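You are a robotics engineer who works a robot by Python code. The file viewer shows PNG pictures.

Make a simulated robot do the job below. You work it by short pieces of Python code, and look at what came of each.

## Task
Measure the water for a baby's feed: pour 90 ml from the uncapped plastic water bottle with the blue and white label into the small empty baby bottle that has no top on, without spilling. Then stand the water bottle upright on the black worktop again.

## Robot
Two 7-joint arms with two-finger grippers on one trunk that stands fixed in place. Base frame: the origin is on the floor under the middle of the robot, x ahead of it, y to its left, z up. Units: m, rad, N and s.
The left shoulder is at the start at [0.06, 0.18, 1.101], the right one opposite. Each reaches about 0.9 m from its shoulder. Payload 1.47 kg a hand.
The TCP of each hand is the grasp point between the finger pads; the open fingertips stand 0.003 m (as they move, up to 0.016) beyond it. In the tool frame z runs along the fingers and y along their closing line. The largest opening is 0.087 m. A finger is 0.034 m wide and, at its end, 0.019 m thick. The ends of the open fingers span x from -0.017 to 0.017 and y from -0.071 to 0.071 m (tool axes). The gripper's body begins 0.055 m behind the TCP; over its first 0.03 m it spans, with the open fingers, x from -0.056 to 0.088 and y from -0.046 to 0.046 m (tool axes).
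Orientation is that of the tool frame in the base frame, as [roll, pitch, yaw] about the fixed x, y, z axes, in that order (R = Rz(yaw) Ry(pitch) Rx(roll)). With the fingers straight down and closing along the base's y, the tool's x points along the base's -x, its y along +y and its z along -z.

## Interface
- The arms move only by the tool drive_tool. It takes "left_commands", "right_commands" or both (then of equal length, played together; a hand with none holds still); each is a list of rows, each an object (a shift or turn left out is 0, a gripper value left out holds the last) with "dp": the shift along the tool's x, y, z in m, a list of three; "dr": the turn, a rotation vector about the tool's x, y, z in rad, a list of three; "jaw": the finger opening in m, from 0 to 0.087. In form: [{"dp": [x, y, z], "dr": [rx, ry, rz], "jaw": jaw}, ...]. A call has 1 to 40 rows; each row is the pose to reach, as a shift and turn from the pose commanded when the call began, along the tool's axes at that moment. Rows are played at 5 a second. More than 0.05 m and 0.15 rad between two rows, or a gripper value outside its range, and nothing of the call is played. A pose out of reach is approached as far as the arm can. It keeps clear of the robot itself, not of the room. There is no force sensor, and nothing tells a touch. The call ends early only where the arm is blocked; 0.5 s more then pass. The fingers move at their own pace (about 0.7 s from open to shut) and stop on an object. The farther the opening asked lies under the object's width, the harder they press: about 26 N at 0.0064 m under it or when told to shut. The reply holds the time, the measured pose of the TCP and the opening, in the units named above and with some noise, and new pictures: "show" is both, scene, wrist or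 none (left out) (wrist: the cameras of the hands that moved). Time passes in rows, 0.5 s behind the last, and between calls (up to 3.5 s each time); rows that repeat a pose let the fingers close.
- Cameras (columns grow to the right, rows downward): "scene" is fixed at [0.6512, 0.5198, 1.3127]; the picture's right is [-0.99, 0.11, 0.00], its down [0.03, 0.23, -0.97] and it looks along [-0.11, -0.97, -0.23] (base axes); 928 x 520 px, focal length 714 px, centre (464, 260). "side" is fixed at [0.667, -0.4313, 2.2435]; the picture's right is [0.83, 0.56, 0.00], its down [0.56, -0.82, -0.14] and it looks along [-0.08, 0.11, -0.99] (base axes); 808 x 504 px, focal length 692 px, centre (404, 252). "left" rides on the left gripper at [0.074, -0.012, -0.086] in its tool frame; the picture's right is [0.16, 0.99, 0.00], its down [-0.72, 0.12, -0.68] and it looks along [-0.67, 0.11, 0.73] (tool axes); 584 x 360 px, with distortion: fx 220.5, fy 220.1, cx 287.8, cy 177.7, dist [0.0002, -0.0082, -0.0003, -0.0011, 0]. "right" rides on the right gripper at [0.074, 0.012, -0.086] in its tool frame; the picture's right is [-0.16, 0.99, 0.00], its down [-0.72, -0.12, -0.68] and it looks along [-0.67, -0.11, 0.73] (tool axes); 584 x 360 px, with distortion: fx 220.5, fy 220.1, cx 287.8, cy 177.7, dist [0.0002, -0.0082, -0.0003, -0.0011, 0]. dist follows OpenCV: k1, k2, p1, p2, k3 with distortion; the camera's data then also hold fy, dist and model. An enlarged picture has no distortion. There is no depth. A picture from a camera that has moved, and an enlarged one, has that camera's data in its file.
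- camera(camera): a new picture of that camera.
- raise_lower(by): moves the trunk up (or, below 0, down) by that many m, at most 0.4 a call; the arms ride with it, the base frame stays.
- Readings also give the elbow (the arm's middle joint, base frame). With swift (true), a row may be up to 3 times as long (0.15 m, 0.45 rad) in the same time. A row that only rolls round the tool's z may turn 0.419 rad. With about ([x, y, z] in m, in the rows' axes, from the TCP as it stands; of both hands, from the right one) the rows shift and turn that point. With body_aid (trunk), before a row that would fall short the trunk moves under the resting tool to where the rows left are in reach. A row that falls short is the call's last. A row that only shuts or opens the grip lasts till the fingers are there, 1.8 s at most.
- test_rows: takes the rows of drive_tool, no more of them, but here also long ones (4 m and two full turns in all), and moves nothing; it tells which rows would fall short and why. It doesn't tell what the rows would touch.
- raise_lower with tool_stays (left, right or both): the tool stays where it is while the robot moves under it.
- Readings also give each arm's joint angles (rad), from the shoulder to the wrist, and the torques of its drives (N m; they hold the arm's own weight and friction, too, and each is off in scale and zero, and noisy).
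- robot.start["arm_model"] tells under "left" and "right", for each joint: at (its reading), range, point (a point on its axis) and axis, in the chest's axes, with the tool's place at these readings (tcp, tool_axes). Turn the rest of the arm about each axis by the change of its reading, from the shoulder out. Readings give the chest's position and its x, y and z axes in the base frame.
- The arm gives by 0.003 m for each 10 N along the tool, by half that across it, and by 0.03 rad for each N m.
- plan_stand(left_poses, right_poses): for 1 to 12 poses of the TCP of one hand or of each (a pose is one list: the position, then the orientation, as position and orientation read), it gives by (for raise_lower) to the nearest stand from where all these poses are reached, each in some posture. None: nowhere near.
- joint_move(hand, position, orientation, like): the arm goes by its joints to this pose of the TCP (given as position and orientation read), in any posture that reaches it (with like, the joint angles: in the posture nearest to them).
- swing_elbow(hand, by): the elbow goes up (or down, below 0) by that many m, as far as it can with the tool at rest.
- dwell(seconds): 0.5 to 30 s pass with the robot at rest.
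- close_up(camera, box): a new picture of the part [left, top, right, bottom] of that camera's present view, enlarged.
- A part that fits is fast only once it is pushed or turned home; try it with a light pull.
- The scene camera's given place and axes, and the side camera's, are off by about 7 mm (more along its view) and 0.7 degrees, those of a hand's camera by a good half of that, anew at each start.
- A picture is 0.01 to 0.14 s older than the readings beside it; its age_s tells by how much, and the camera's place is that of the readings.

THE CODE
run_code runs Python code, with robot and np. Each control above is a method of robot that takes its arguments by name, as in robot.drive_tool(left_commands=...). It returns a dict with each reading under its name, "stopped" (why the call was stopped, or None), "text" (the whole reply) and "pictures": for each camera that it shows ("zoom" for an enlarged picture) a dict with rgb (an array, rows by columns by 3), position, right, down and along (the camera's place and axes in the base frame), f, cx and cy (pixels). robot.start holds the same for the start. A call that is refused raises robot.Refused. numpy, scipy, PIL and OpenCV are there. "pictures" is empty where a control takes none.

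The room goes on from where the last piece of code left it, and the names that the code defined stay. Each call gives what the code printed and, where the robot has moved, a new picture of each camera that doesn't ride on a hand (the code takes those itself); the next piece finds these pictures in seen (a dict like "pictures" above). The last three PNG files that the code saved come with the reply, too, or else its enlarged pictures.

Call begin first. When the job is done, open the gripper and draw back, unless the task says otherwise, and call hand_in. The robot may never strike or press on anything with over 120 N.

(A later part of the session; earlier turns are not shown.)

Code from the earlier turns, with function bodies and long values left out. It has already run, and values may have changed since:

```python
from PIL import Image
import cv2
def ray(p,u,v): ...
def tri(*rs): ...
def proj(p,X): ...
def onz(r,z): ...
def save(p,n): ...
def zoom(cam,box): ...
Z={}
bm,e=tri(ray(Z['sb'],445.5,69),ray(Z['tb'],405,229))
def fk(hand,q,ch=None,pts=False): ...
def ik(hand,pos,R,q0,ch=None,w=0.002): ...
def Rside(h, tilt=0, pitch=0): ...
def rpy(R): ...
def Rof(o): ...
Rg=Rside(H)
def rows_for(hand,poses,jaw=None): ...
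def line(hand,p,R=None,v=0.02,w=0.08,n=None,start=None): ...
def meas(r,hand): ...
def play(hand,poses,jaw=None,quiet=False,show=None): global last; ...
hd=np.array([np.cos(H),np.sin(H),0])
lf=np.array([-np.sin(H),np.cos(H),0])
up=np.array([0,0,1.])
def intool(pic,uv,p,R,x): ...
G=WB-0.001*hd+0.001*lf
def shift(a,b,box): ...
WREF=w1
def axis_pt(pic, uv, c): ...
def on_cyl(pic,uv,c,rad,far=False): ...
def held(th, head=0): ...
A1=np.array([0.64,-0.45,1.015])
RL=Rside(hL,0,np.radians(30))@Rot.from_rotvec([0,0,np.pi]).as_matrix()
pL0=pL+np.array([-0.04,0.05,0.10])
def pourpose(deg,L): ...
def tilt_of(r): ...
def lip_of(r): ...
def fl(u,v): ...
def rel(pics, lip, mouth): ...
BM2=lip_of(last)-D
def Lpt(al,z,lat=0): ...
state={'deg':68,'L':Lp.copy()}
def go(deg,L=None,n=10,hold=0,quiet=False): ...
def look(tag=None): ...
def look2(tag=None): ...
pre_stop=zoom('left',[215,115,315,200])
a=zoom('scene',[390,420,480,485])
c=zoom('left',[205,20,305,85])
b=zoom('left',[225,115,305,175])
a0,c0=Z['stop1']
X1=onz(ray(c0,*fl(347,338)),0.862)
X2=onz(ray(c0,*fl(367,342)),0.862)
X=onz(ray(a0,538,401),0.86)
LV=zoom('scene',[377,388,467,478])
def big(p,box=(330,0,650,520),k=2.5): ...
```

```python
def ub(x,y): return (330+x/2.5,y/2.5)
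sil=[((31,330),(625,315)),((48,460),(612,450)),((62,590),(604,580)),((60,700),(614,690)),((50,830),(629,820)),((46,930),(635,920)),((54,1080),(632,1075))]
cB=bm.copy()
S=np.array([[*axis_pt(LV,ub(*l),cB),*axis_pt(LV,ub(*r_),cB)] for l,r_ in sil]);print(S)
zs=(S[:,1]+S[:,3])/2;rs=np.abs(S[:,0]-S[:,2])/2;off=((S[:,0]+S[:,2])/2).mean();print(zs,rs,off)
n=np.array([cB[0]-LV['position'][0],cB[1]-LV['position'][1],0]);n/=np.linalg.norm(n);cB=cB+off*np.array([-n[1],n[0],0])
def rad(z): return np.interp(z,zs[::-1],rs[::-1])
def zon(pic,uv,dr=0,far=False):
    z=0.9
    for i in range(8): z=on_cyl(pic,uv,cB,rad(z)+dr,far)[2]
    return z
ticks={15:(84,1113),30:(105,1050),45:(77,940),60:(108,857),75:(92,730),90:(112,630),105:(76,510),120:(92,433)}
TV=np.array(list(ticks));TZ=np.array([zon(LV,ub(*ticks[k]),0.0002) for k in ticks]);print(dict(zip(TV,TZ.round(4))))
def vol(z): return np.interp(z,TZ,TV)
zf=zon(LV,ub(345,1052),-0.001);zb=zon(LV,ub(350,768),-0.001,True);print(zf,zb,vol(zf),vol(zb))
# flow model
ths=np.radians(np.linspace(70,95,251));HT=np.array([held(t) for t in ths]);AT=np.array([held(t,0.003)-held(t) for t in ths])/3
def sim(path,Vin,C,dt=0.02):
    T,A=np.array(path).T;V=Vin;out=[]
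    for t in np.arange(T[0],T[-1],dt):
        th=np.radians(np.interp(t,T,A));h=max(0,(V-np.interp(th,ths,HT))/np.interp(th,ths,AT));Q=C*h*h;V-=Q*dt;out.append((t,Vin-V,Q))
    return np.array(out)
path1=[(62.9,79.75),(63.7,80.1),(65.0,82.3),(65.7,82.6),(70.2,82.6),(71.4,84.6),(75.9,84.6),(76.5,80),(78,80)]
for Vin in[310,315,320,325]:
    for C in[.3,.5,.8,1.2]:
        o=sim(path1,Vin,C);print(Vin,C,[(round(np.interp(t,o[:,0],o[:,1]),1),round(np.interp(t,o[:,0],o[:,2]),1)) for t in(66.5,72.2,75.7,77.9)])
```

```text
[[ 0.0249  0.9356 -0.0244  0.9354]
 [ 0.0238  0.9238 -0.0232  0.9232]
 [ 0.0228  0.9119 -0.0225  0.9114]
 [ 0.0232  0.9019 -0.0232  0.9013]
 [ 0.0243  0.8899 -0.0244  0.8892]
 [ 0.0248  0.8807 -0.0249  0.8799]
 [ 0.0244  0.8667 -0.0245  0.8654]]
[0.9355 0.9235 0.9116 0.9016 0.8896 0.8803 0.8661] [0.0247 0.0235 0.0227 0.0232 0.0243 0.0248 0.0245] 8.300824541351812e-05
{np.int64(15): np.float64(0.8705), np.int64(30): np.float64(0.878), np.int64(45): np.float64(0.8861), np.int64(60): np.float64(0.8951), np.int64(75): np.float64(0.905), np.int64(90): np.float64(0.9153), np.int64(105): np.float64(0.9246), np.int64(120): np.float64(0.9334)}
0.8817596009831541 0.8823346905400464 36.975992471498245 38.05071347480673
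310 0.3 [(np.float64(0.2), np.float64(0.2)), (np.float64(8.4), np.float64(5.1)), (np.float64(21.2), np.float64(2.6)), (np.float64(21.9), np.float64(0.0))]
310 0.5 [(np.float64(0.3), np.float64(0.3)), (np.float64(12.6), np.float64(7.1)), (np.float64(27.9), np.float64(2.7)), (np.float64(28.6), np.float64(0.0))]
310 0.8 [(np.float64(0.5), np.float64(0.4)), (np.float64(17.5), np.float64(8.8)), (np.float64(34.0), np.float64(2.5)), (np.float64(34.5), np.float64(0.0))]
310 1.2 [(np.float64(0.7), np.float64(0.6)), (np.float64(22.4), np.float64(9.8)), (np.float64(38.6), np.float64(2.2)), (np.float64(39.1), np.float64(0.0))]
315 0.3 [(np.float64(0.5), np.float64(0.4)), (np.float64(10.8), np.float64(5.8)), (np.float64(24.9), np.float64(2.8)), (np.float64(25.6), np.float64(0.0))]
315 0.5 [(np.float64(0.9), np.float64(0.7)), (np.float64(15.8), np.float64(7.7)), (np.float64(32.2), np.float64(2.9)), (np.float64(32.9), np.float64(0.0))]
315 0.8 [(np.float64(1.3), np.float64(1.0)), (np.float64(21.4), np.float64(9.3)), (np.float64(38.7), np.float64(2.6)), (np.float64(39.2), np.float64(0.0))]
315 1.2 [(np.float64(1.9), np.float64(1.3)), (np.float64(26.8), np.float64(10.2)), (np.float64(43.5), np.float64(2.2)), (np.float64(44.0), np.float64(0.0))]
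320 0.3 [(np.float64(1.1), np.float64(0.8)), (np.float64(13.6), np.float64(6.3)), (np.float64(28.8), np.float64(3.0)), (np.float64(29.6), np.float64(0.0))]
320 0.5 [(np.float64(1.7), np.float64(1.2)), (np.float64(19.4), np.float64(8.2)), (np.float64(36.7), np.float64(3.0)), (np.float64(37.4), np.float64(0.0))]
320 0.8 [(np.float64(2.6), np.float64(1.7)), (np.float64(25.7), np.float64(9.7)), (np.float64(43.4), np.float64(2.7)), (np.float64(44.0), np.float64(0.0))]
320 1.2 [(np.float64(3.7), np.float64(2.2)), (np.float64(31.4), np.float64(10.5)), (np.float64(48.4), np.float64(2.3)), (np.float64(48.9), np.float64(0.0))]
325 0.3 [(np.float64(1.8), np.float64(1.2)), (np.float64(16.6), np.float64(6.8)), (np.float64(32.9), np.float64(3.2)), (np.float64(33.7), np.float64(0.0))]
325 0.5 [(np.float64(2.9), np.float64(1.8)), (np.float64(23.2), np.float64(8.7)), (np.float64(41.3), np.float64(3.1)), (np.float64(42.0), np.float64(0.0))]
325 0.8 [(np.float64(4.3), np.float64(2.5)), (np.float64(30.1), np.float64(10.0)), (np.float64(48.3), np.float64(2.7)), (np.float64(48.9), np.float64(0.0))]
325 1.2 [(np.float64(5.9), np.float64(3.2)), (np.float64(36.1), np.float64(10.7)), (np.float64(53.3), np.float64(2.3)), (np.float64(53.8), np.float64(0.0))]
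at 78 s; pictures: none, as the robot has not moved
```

```python
def pulse_angles(a0,a1,a2,nup,nhold,aback,nback=3):
    up_=[a0+(a1-a0)*(1-np.cos(np.pi*(i+1)/nup))/2 for i in range(nup)]
    hold=[a1+(a2-a1)*(i+1)/nhold for i in range(nhold)]
    back=[a2+(aback-a2)*(1-np.cos(np.pi*(i+1)/nback))/2 for i in range(nback)]
    return up_+hold+back
def predict(a0,angs,Vin,C):
    path=[(0,a0)]+[(0.2*(i+1),a) for i,a in enumerate(angs)]+[(0.2*len(angs)+1,angs[-1])]
    o=sim(path,Vin,C);return round(o[-1,1],1),round(o[:,2].max(),1)
def do_pulse(angs,al=0.0,lat=-0.0005):
    # lip is lower the more the bottle is tilted
    ps=[pourpose(a,Lpt(al,np.interp(a,[80,84.5],[0.011,0.0075]),lat)) for a in angs]
    ps+=[ps[-1]]*5
    r=play('right',ps,quiet=True);a=angs[-1];state.update(deg=a,L=Lpt(al,np.interp(a,[80,84.5],[0.011,0.0075]),lat))
    d=lip_of(r)-BM2;print('t',r['t'],'tilt %.2f'%tilt_of(r),'lip along %.4f lat %.4f up %.4f'%(d@lf,d@hd,d[2]),'open',r['right_opening'])
ang2=pulse_angles(80,85.6,86.6,7,14,81.5)
for Vin,C in[(311,1.0),(315,.7),(320,.5),(328,.3)]: print(predict(80,ang2,Vin-37.5,C))
do_pulse(ang2)
robot.dwell(seconds=1.5)
LV=zoom('scene',[377,388,467,478]);Z['lv2']=LV;save(big(LV),'a.png')
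c=zoom('left',[205,20,335,175]);save(c['rgb'][::-1,::-1],'c.png')
```

```text
(np.float64(31.1), np.float64(11.4))
(np.float64(29.2), np.float64(9.9))
(np.float64(27.8), np.float64(8.9))
(np.float64(24.9), np.float64(7.9))
t 83.8 tilt 81.58 lip along -0.0017 lat 0.0000 up 0.0101 open 0.0599
at 85 s; pictures: scene, side, a.png, c.png
```

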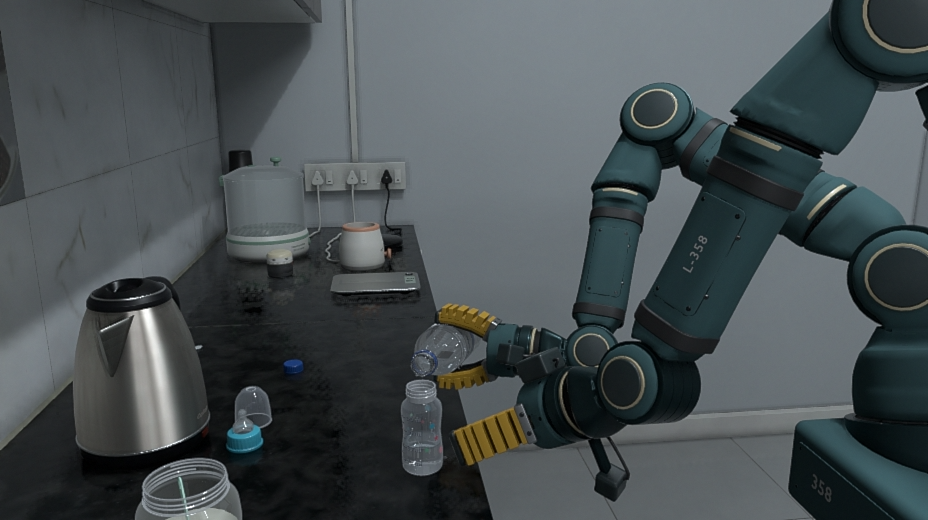

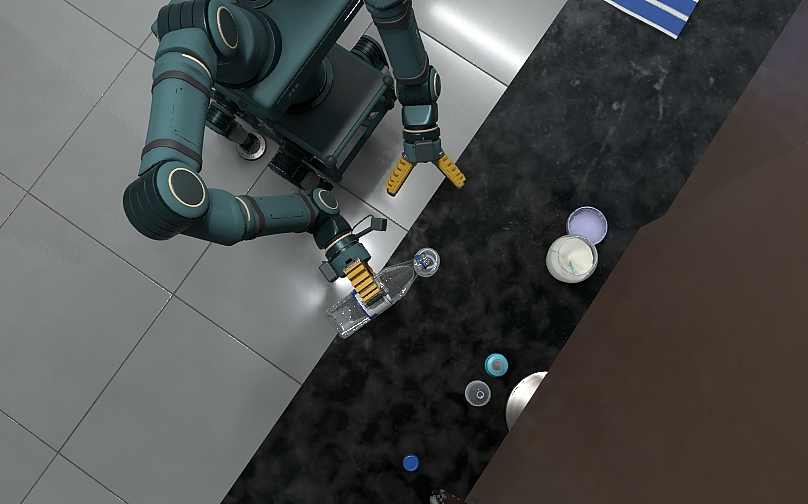

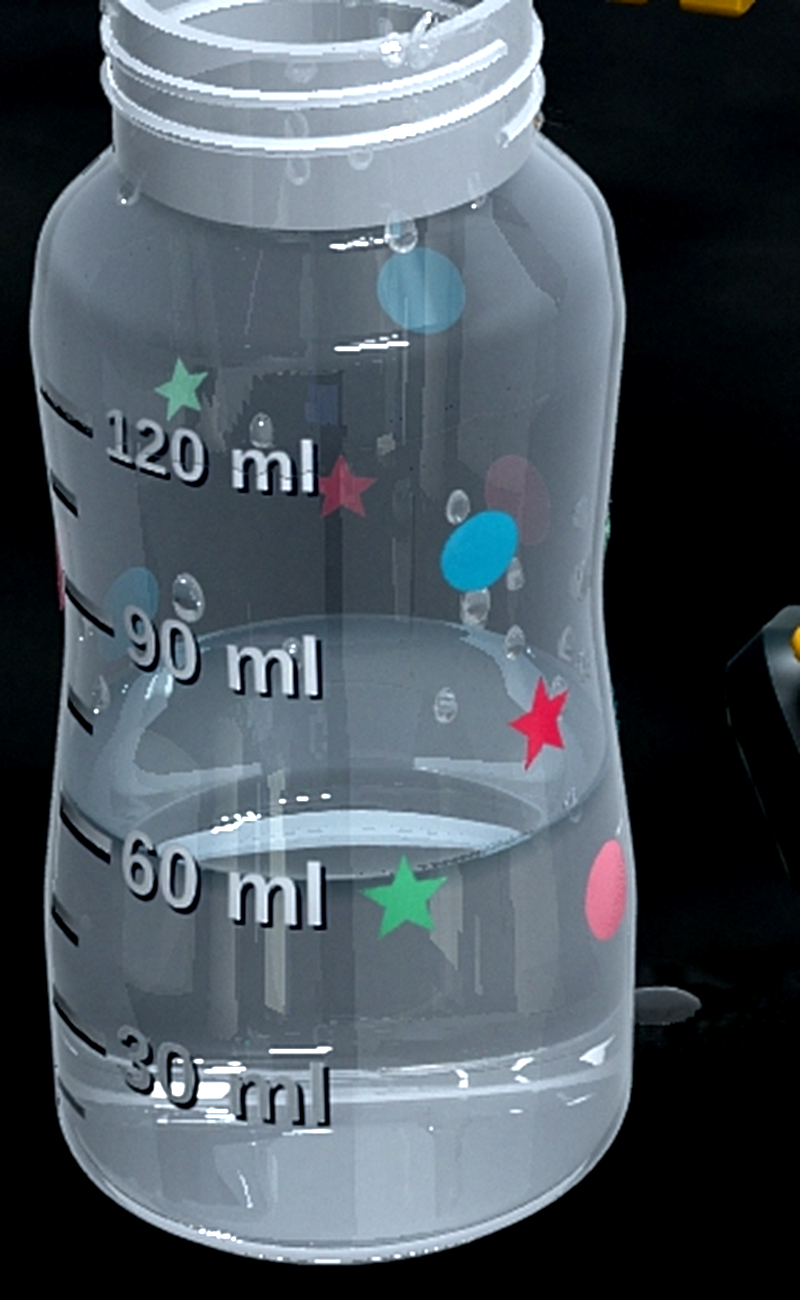

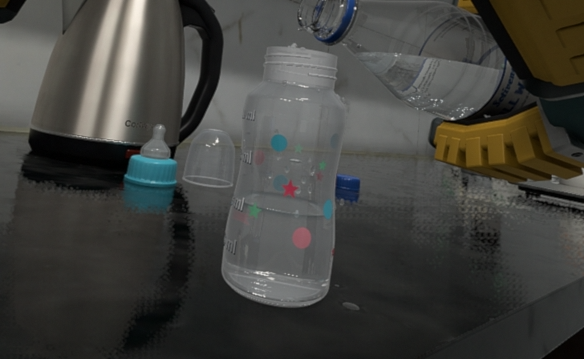

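```python
zf=zon(LV,ub(340,880),-0.001);zb=zon(LV,ub(345,613),-0.001,True);print(zf,zb,vol(zf),vol(zb))
V2=(vol(zf)+vol(zb))/2
from scipy.optimize import brentq
fits=[]
for C in[.3,.4,.5,.7,1.0]:
    Vin=brentq(lambda v:predict(80,ang2,v-37.5,C)[0]-(V2-37.5),280,360,xtol=.2);fits.append((Vin,C));print(C,Vin,sim(path1,Vin,C)[-1,1])
for a1,a2,nh in[(86.7,87.6,13),(86.8,87.7,13),(86.8,87.7,14),(86.8,87.8,14)]:
    ang3=pulse_angles(81.5,a1,a2,7,nh,82.5)
    print(a1,a2,nh,[predict(81.5,ang3,v-V2,C) for v,C in fits])
b=zoom('side',[385,225,470,310]);save(b,'b.png')
a=zoom('scene',[380,345,465,410]);save(a,'a.png')
```

```text
0.8967233415571958 0.8975745767493621 62.39540443922658 63.69130483943516
0.3 328.947063073182 37.07652212377627
0.4 321.7070087645665 35.535923287933315
0.5 316.7769880680714 34.50511030223373
0.7 310.2507533711698 33.1142791470387
1.0 304.3262015411579 31.774661771007345
86.7 87.6 13 [(np.float64(23.7), np.float64(7.8)), (np.float64(23.6), np.float64(7.9)), (np.float64(23.6), np.float64(7.9)), (np.float64(23.5), np.float64(8.0)), (np.float64(23.4), np.float64(8.0))]
86.8 87.7 13 [(np.float64(25.1), np.float64(8.2)), (np.float64(25.1), np.float64(8.4)), (np.float64(25.1), np.float64(8.6)), (np.float64(25.2), np.float64(8.8)), (np.float64(25.2), np.float64(9.1))]
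86.8 87.7 14 [(np.float64(26.1), np.float64(8.2)), (np.float64(26.1), np.float64(8.4)), (np.float64(26.1), np.float64(8.6)), (np.float64(26.1), np.float64(8.8)), (np.float64(26.1), np.float64(9.1))]
86.8 87.8 14 [(np.float64(26.9), np.float64(8.3)), (np.float64(27.0), np.float64(8.4)), (np.float64(27.1), np.float64(8.6)), (np.float64(27.2), np.float64(8.8)), (np.float64(27.2), np.float64(9.1))]
at 85 s; pictures: b.png, a.png
```

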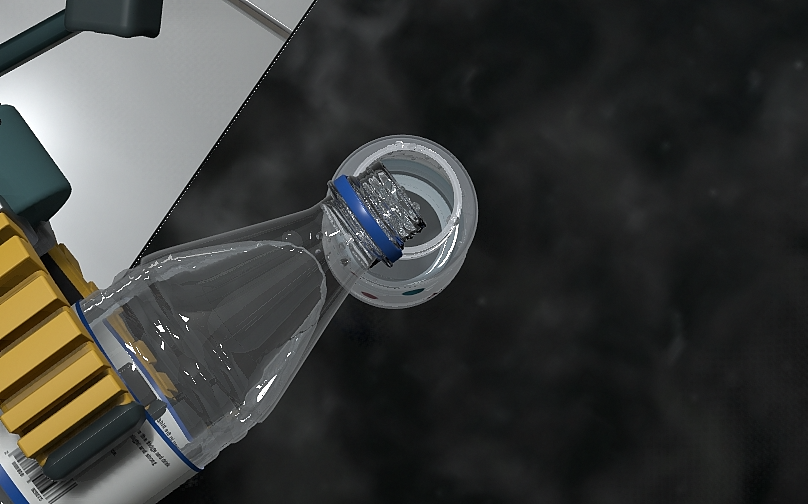

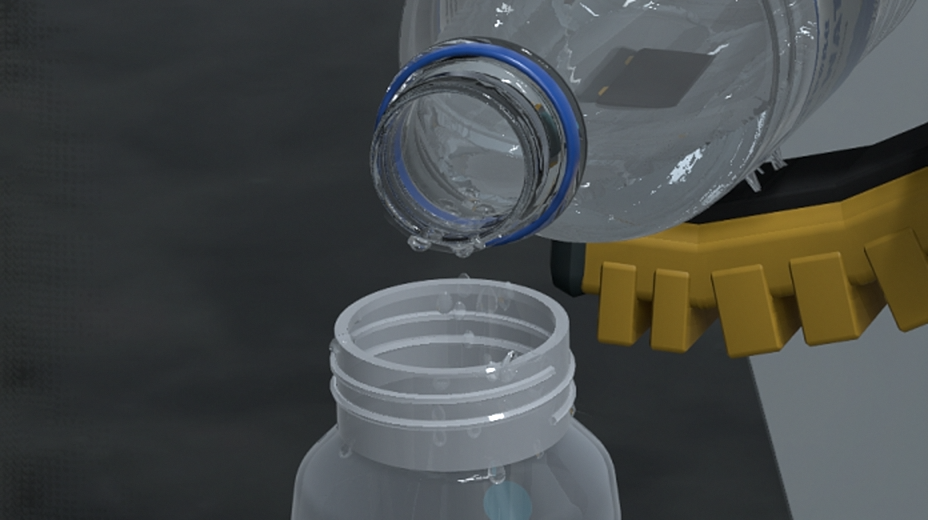

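```python
ang3=pulse_angles(81.5,86.8,87.7,7,14,82.5)
do_pulse(ang3,al=-0.0005,lat=0.0)
robot.dwell(seconds=2)
LV=zoom('scene',[377,388,467,478]);Z['lv3']=LV
def overlay(LV,ml=90):
    A=big(LV).copy();z=np.interp(ml,TV,TZ)
    for t in np.linspace(0,2*np.pi,48,endpoint=False):
        u,v=proj(LV,np.array([cB[0],cB[1],z])+(rad(z)-0.001)*np.array([np.cos(t),np.sin(t),0]))
        cv2.circle(A,(int(round((u-330)*2.5)),int(round(v*2.5))),2,(255,255,0),-1)
    return A
save(overlay(LV),'a.png')
c=zoom('left',[205,20,335,175]);save(c['rgb'][::-1,::-1],'c.png')
```

```text
t 91.2 tilt 82.84 lip along -0.0012 lat -0.0002 up 0.0086 open 0.0599
at 93 s; pictures: scene, side, a.png, c.png
```

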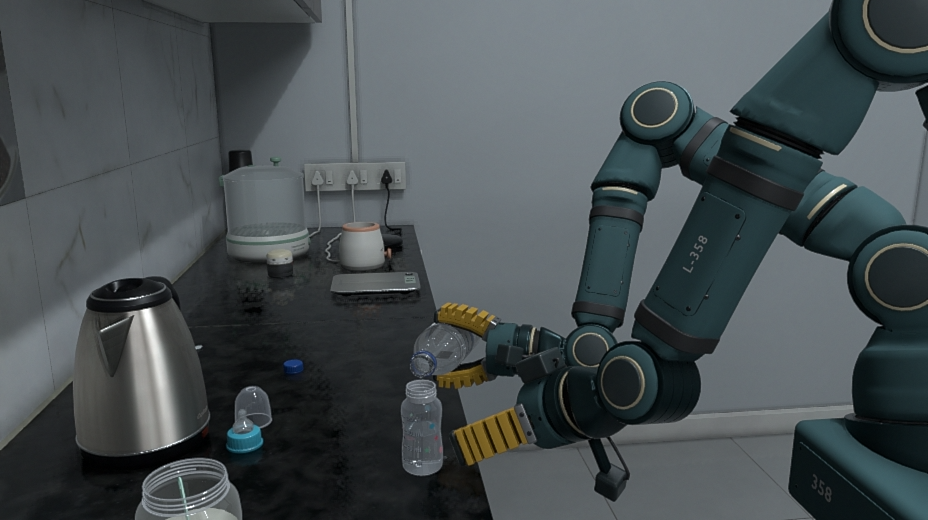

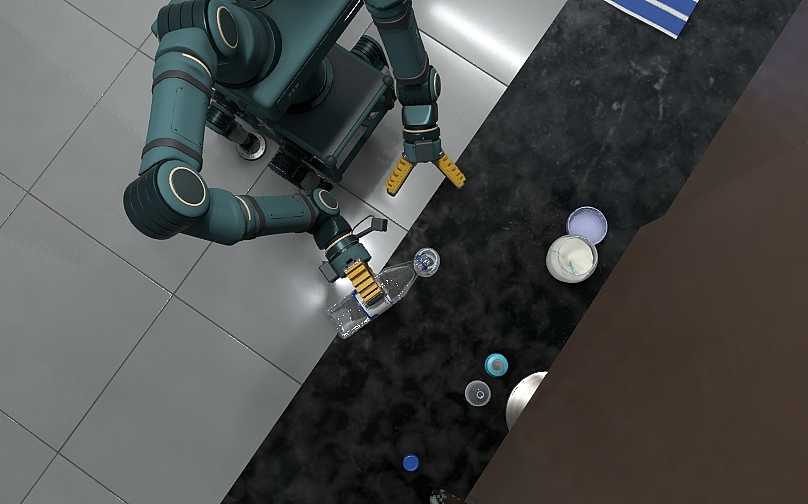

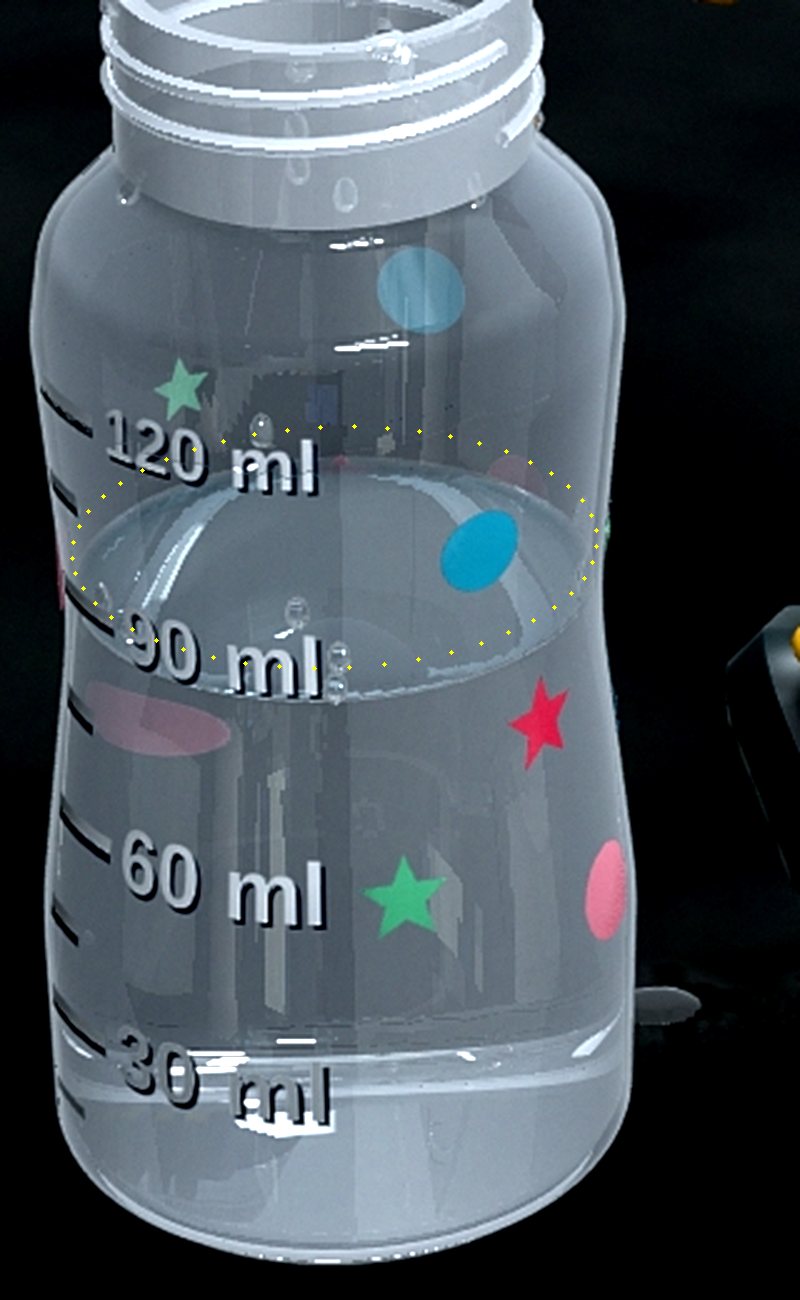

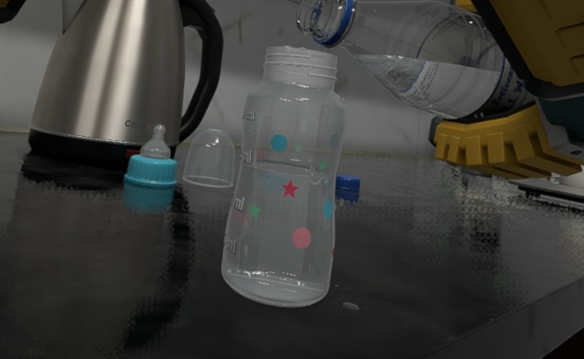

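```python
zf=zon(LV,ub(335,702),-0.001);zb=zon(LV,ub(345,457),-0.001,True);print(zf,zb,vol(zf),vol(zb))
V3=(vol(zf)+vol(zb))/2
fits=[]
for C in[.2,.3,.5,.7]:
    Vin=brentq(lambda v:predict(81.5,ang3,v-V2,C)[0]-(V3-V2),280,380,xtol=.2);fits.append((Vin,C));print(C,Vin,sim(path1,Vin,C)[-1,1],predict(80,ang2,Vin-37.5,C))
for a1,a2,nh in[(87.6,87.6,1),(87.6,87.6,2),(87.8,87.8,1),(87.8,87.8,2),(87.8,87.8,3),(88,88,2)]:
    ang4=pulse_angles(82.5,a1,a2,7,nh,83)
    print(a1,a2,nh,[tuple(map(float,predict(82.5,ang4,v-V3,C))) for v,C in fits])
```

```text
0.9121815130748954 0.9126238408676387 85.43795414939504 86.08111367235841
0.2 334.6407686781246 34.45535228259848 (np.float64(22.2), np.float64(7.2))
0.3 323.3781995915993 32.36144968304433 (np.float64(22.2), np.float64(7.4))
0.5 311.903148654152 30.19551007103678 (np.float64(22.1), np.float64(7.5))
0.7 305.70155269718356 29.025426570267484 (np.float64(22.1), np.float64(7.7))
87.6 87.6 1 [(4.0, 5.9), (3.6, 5.9), (3.2, 5.8), (2.9, 5.6)]
87.6 87.6 2 [(5.1, 5.9), (4.7, 5.9), (4.2, 5.8), (3.8, 5.6)]
87.8 87.8 1 [(4.7, 6.8), (4.4, 7.0), (4.0, 7.1), (3.8, 7.2)]
87.8 87.8 2 [(5.9, 6.8), (5.6, 7.0), (5.3, 7.1), (5.0, 7.2)]
87.8 87.8 3 [(7.1, 6.8), (6.8, 7.0), (6.4, 7.1), (6.2, 7.2)]
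88 88 2 [(6.8, 7.8), (6.7, 8.2), (6.5, 8.6), (6.4, 9.0)]
at 93 s; pictures: none, as the robot has not moved
```

```python
ang4=pulse_angles(82.5,87.7,87.7,7,2,83)
do_pulse(ang4,al=0.0,lat=0.0)
robot.dwell(seconds=2.5)
LV=zoom('scene',[377,388,467,478]);Z['lv4']=LV
save(overlay(LV),'a.png')
c=zoom('left',[205,20,335,175]);save(c['rgb'][::-1,::-1],'c.png')
```

```text
t 96.7 tilt 83.07 lip along -0.0001 lat -0.0002 up 0.0066 open 0.0599
at 99 s; pictures: scene, side, a.png, c.png
```

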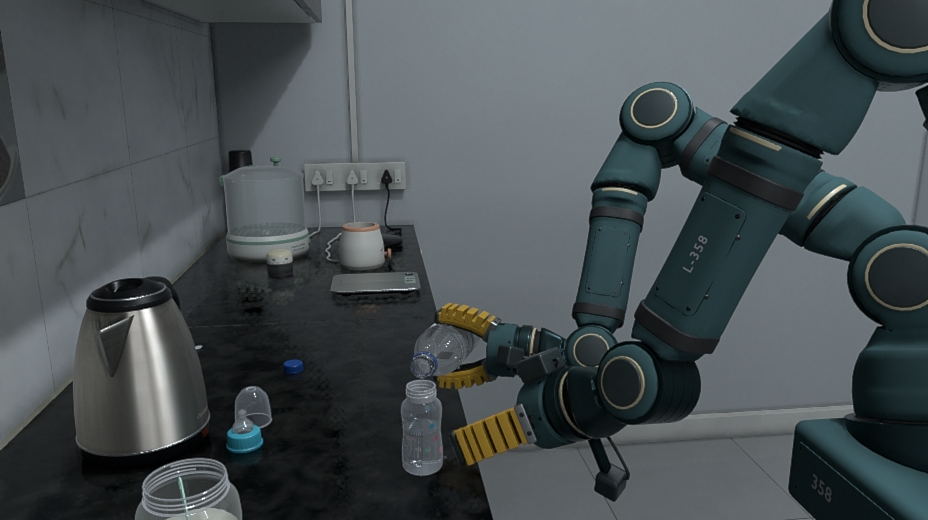

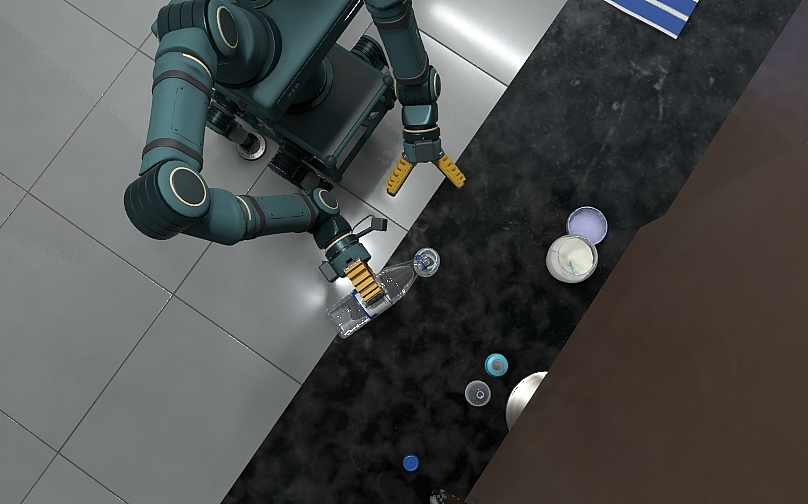

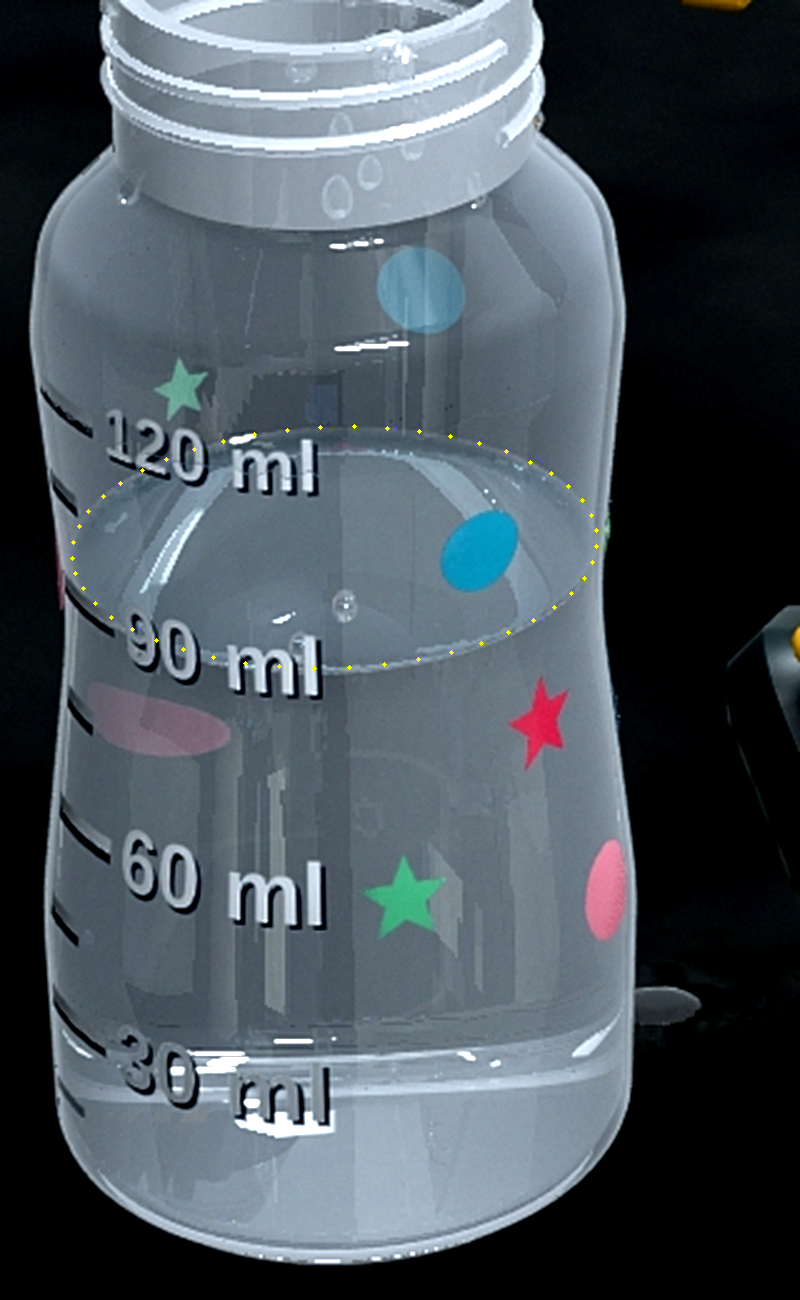

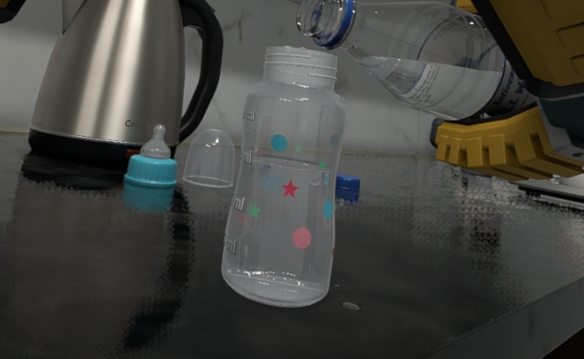

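```python
r=go(68,Lpt(-0.002,0.038),n=14,hold=3)
r=play('right',line('right',A1,Rg,n=32))
w1=robot.camera(camera='right')['pictures']['right'];print(shift(WREF,w1,(250,200,360,250)))
PL=(G+np.array([0.7398,-0.463,0.955])-0.001*hd+0.003*lf)/2;PL[2]=0.955;print(PL)
r=play('right',line('right',PL+0.02*up,v=0.012))
w1=robot.camera(camera='right')['pictures']['right'];save(w1,'right.png');print(shift(WREF,w1,(250,200,360,250)),r['right_joint torques'])
a=zoom('scene',[220,240,380,430]);save(a,'a.png')
```

```text
t 102.7 cmd 68 tilt 68.06 lip along -0.0025 lat 0.0003 up 0.0373 open 0.0599
right t 109.3 pos [ 0.6401 -0.4496  1.0146] err [ 0.0001  0.0004 -0.0004] rot err [ 0.0015  0.0035 -0.0014] open 0.0596 q [1.171, 0.904, 0.885, 1.948, -0.255, -1.045, 2.297] chest [0.03, 0.0006, 1.1012]
((0.522471109580465, -0.1149116887251509), 0.9502252763112387)
[ 0.7849 -0.4759  0.955 ]
right t 113.7 pos [ 0.786  -0.4766  0.9752] err [ 0.0011 -0.0007  0.0002] rot err [ 0.0007  0.0027 -0.0016] open 0.0596 q [0.888, 1.196, 0.833, 1.293, -0.302, -0.75, 2.281] chest [0.0301, 0.0006, 1.1012]
((0.56185500059334, -0.16170463067940588), 0.8779939514795939) [-8.17, -28.01, 10.22, -2.97, -0.9, -1.29, 0.02]
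at 114 s; pictures: scene, side, right.png, a.png
```

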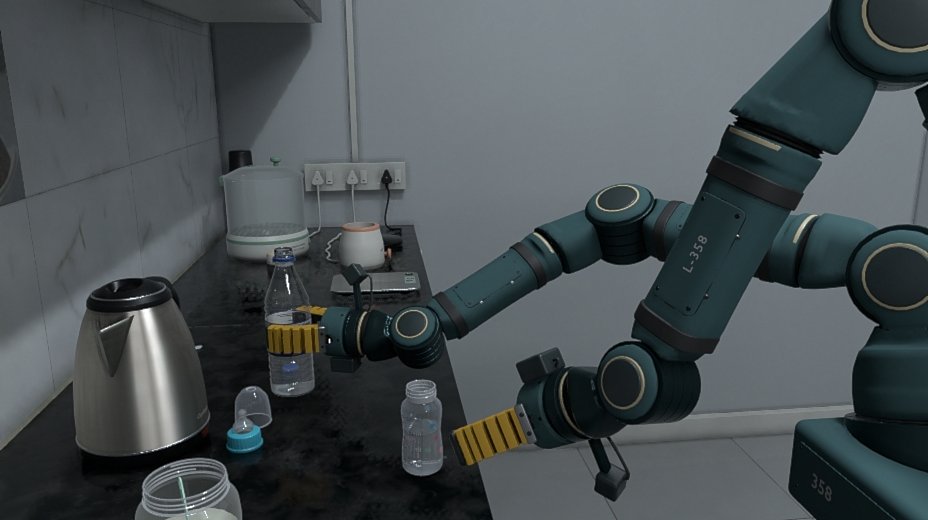

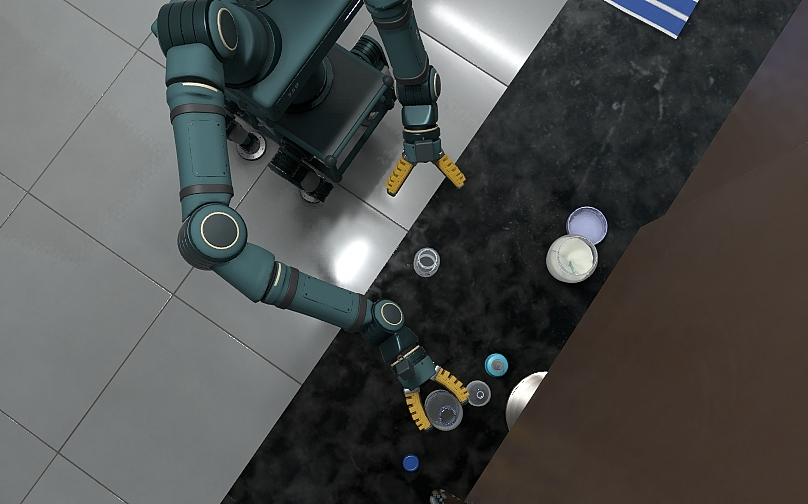

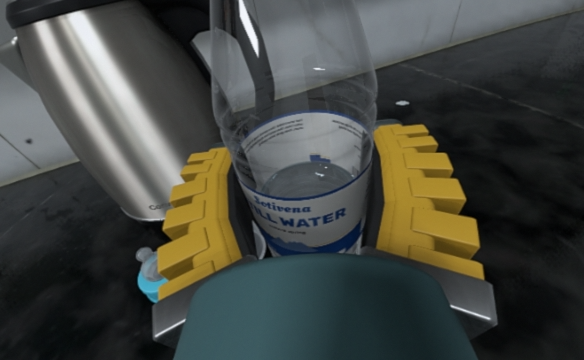

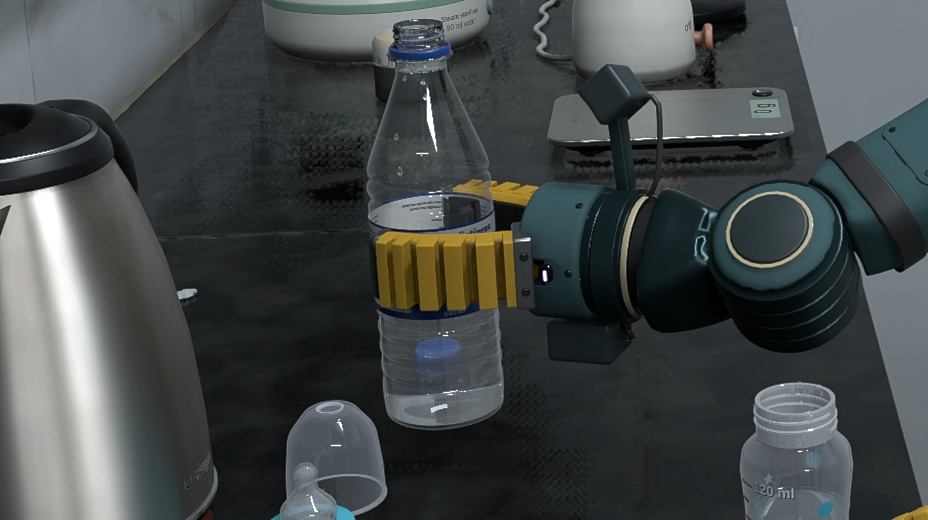

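```python
r=play('right',line('right',PL+0.003*up,v=0.004));print(r['right_joint torques'])
for dz in[0.0005,-0.001]:
    r=play('right',line('right',PL+dz*up,n=3));print(r['right_joint torques'])
a=zoom('scene',[220,240,380,430]);save(a,'a.png')
```

```text
right t 115.3 pos [ 0.784  -0.4784  0.9573] err [-0.0009 -0.0025 -0.0007] rot err [ 0.0005  0.0028 -0.0046] open 0.0596 q [0.892, 1.232, 0.829, 1.271, -0.34, -0.756, 2.299] chest [0.0301, 0.0005, 1.1012]
[-7.91, -27.5, 10.19, -2.81, -1.0, -1.23, 0.09]
right t 116.1 pos [ 0.7856 -0.4763  0.9552] err [ 0.0007 -0.0004 -0.0003] rot err [ 0.0001  0.0018 -0.0046] open 0.0596 q [0.892, 1.237, 0.829, 1.269, -0.344, -0.757, 2.299] chest [0.03, 0.0005, 1.1012]
[-8.38, -26.86, 9.89, -2.3, -0.78, -1.21, 0.01]
right t 116.7 pos [ 0.7855 -0.4761  0.9551] err [ 0.0006 -0.0002  0.0011] rot err [ 0.0001  0.0028 -0.0026] open 0.0596 q [0.892, 1.239, 0.829, 1.265, -0.347, -0.757, 2.3] chest [0.0297, 0.0008, 1.1013]
[-7.49, -24.97, 9.13, -2.17, -0.73, -0.7, 0.09]
at 117 s; pictures: scene, side, a.png
```

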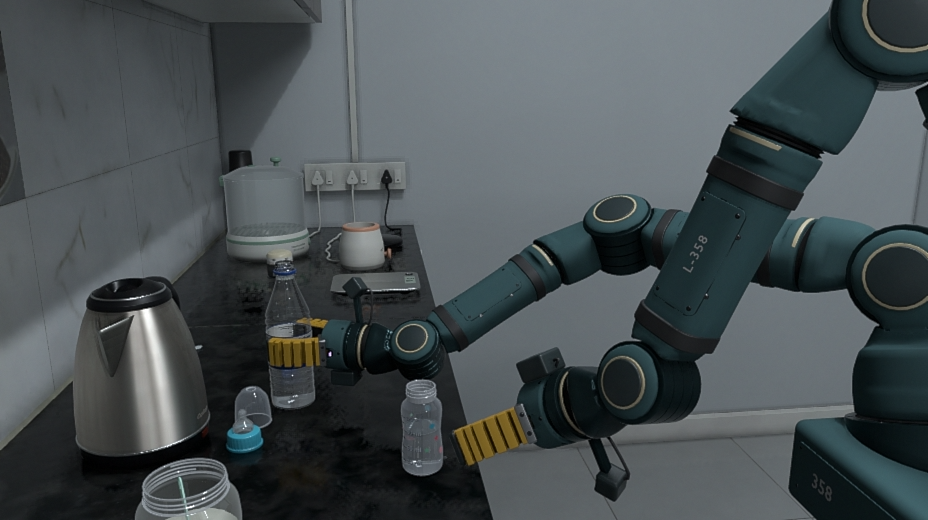

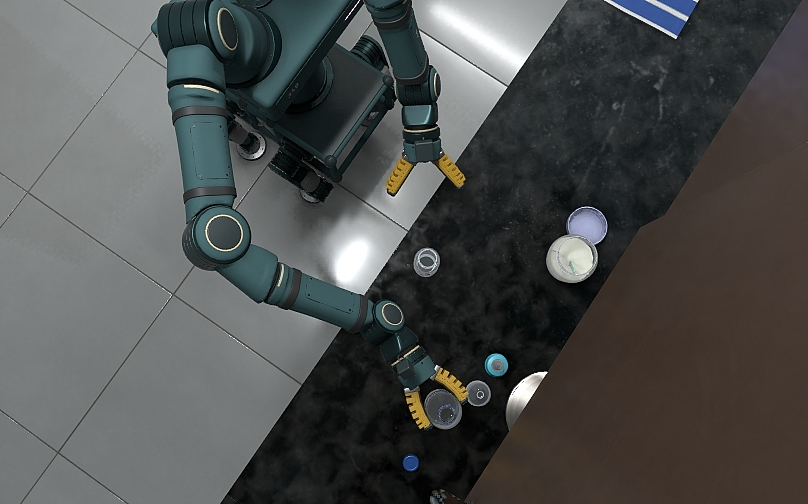

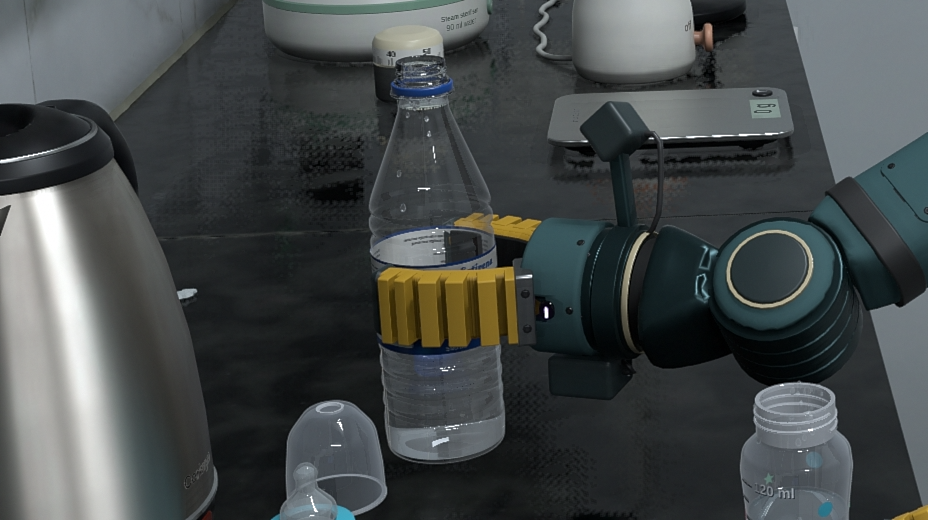

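```python
for j in[0.060,0.068,0.087]:
    r=robot.drive_tool(right_commands=[{'jaw':j}]*3);last=r;print(r['right_opening'])
assert r['right_opening']>0.085
r=play('right',line('right',PL-0.10*hd+0.005*up,v=0.012))
r=play('right',line('right',np.array([0.56,-0.43,1.08]),v=0.025))
r=play('left',line('left',pL0,RL,v=0.025))
robot.dwell(seconds=2)
LV=zoom('scene',[377,388,467,478]);Z['lv5']=LV;save(overlay(LV),'a.png')
b=zoom('scene',[210,250,480,490]);save(b,'b.png')
c=zoom('side',[340,220,560,480]);save(c,'c.png')
```

```text
0.0614
0.0694
0.0873
right t 123.0 pos [ 0.6912 -0.4415  0.9596] err [ 0.0002  0.0001 -0.0004] rot err [ 0.0004  0.0007 -0.0034] open 0.0873 q [1.051, 1.086, 0.827, 1.735, -0.312, -1.023, 2.274] chest [0.0298, 0.0002, 1.1001]
right t 125.7 pos [ 0.5595 -0.4294  1.0805] err [-0.0005  0.0006  0.0005] rot err [ 0.0012  0.0014 -0.0024] open 0.0873 q [1.367, 0.648, 1.031, 2.255, -0.169, -1.107, 2.354] chest [0.0298, 0.0002, 1.1001]
left t 127.8 pos [ 0.492  -0.1039  1.0662] err [0.0018 0.0013 0.0001] rot err [0.0053 0.0034 0.0054] open 0.0869 q [-0.946, 0.56, -0.539, 2.269, -0.665, -0.559, 0.337] chest [0.0307, -0.0006, 1.1023]
at 130 s; pictures: scene, side, a.png, b.png, c.png
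```

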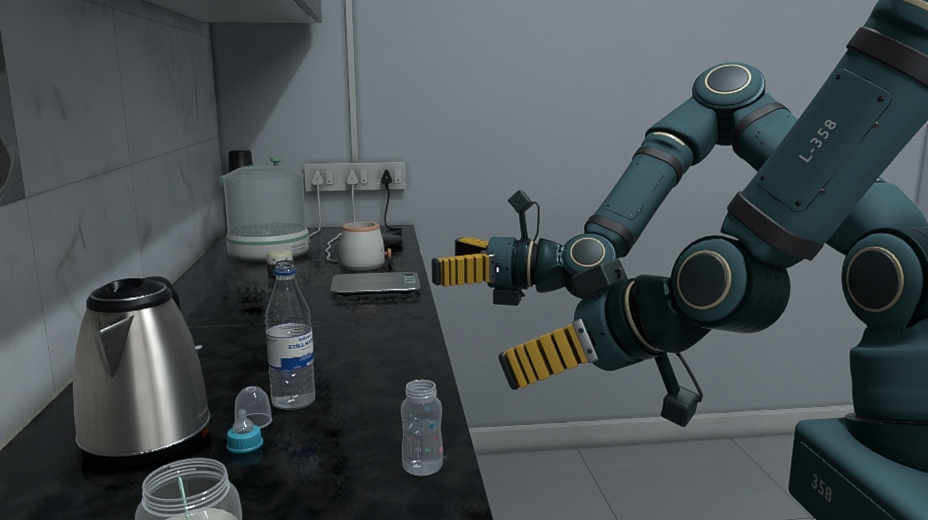

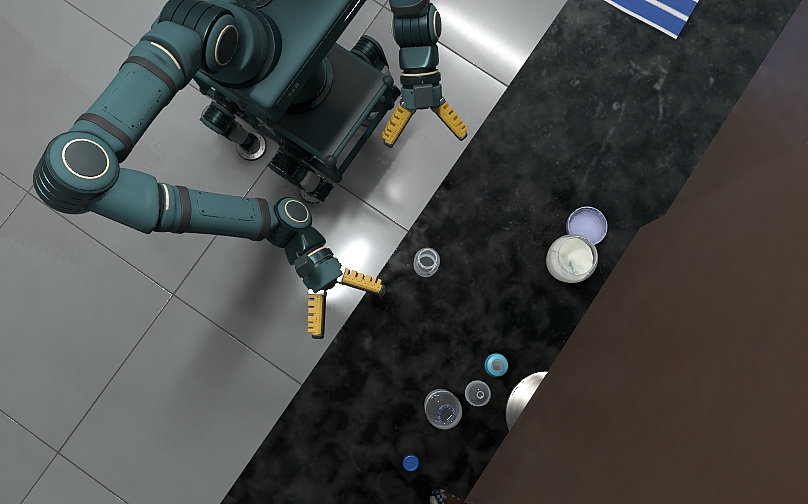

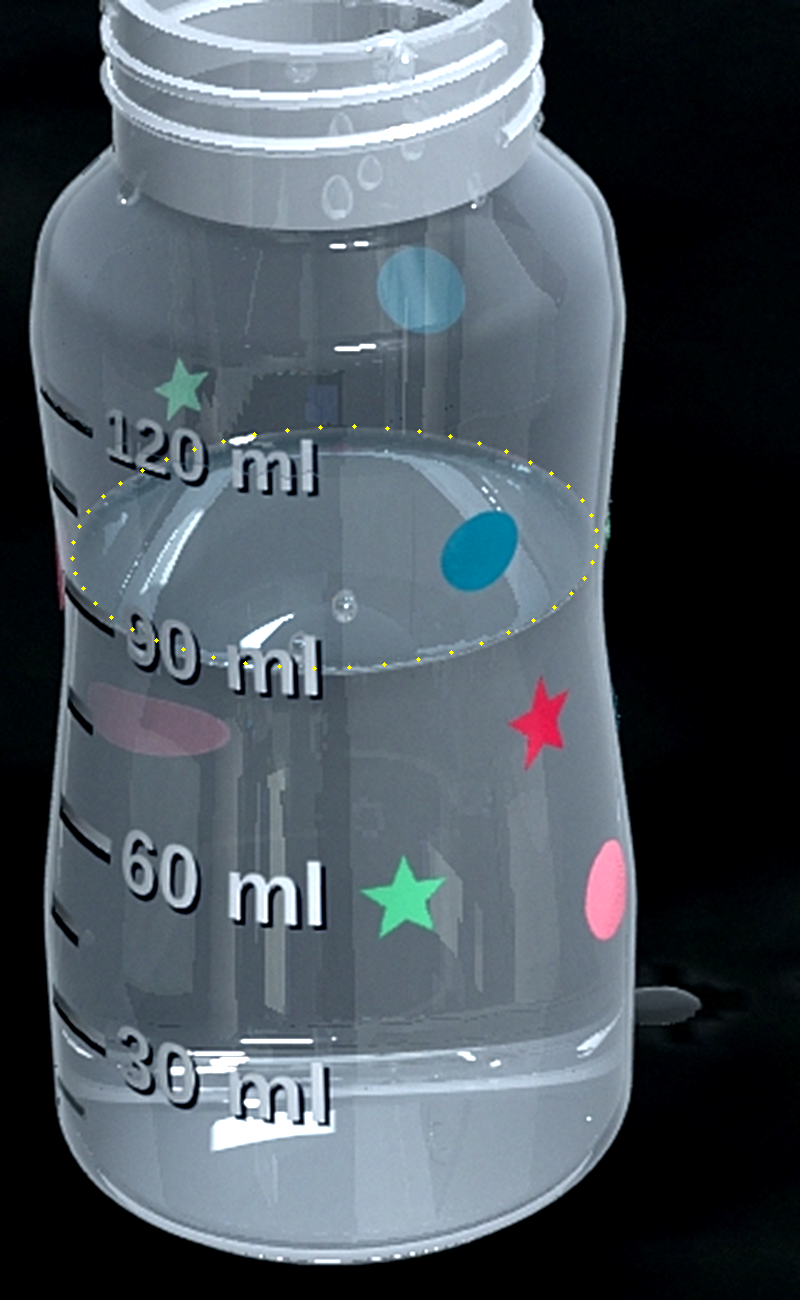

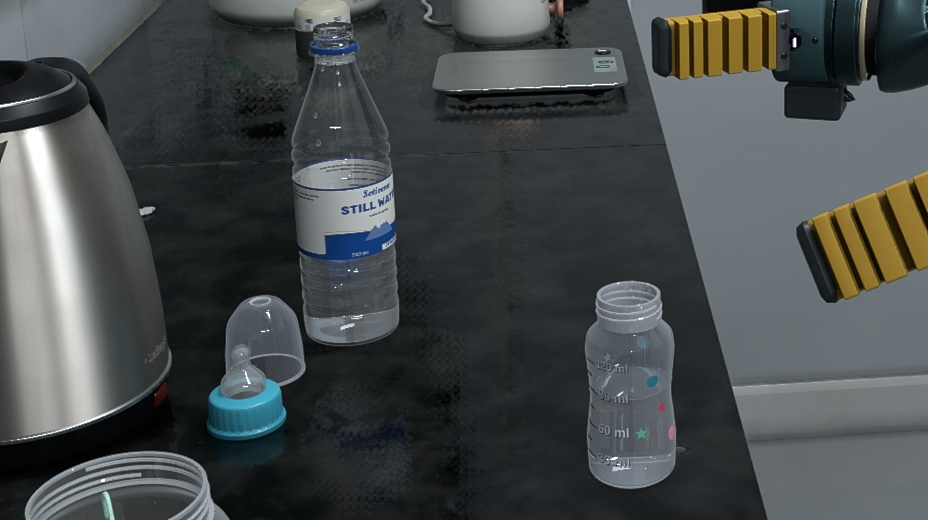

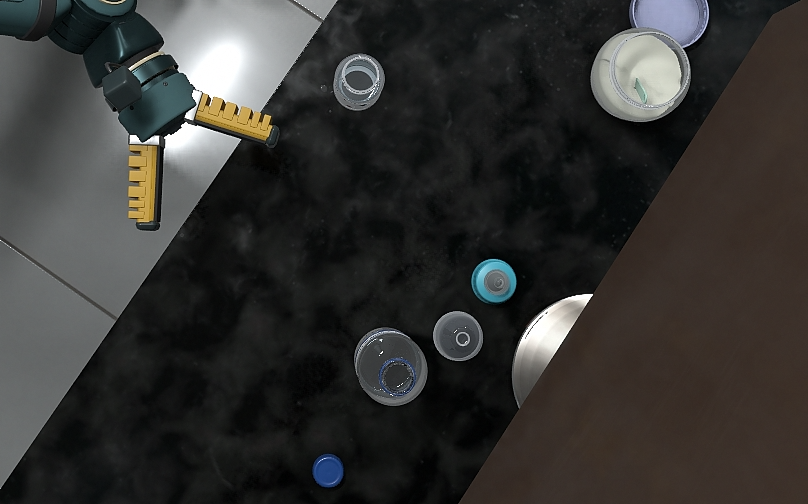

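Request:
hand_in()

```text
Handed in.
```

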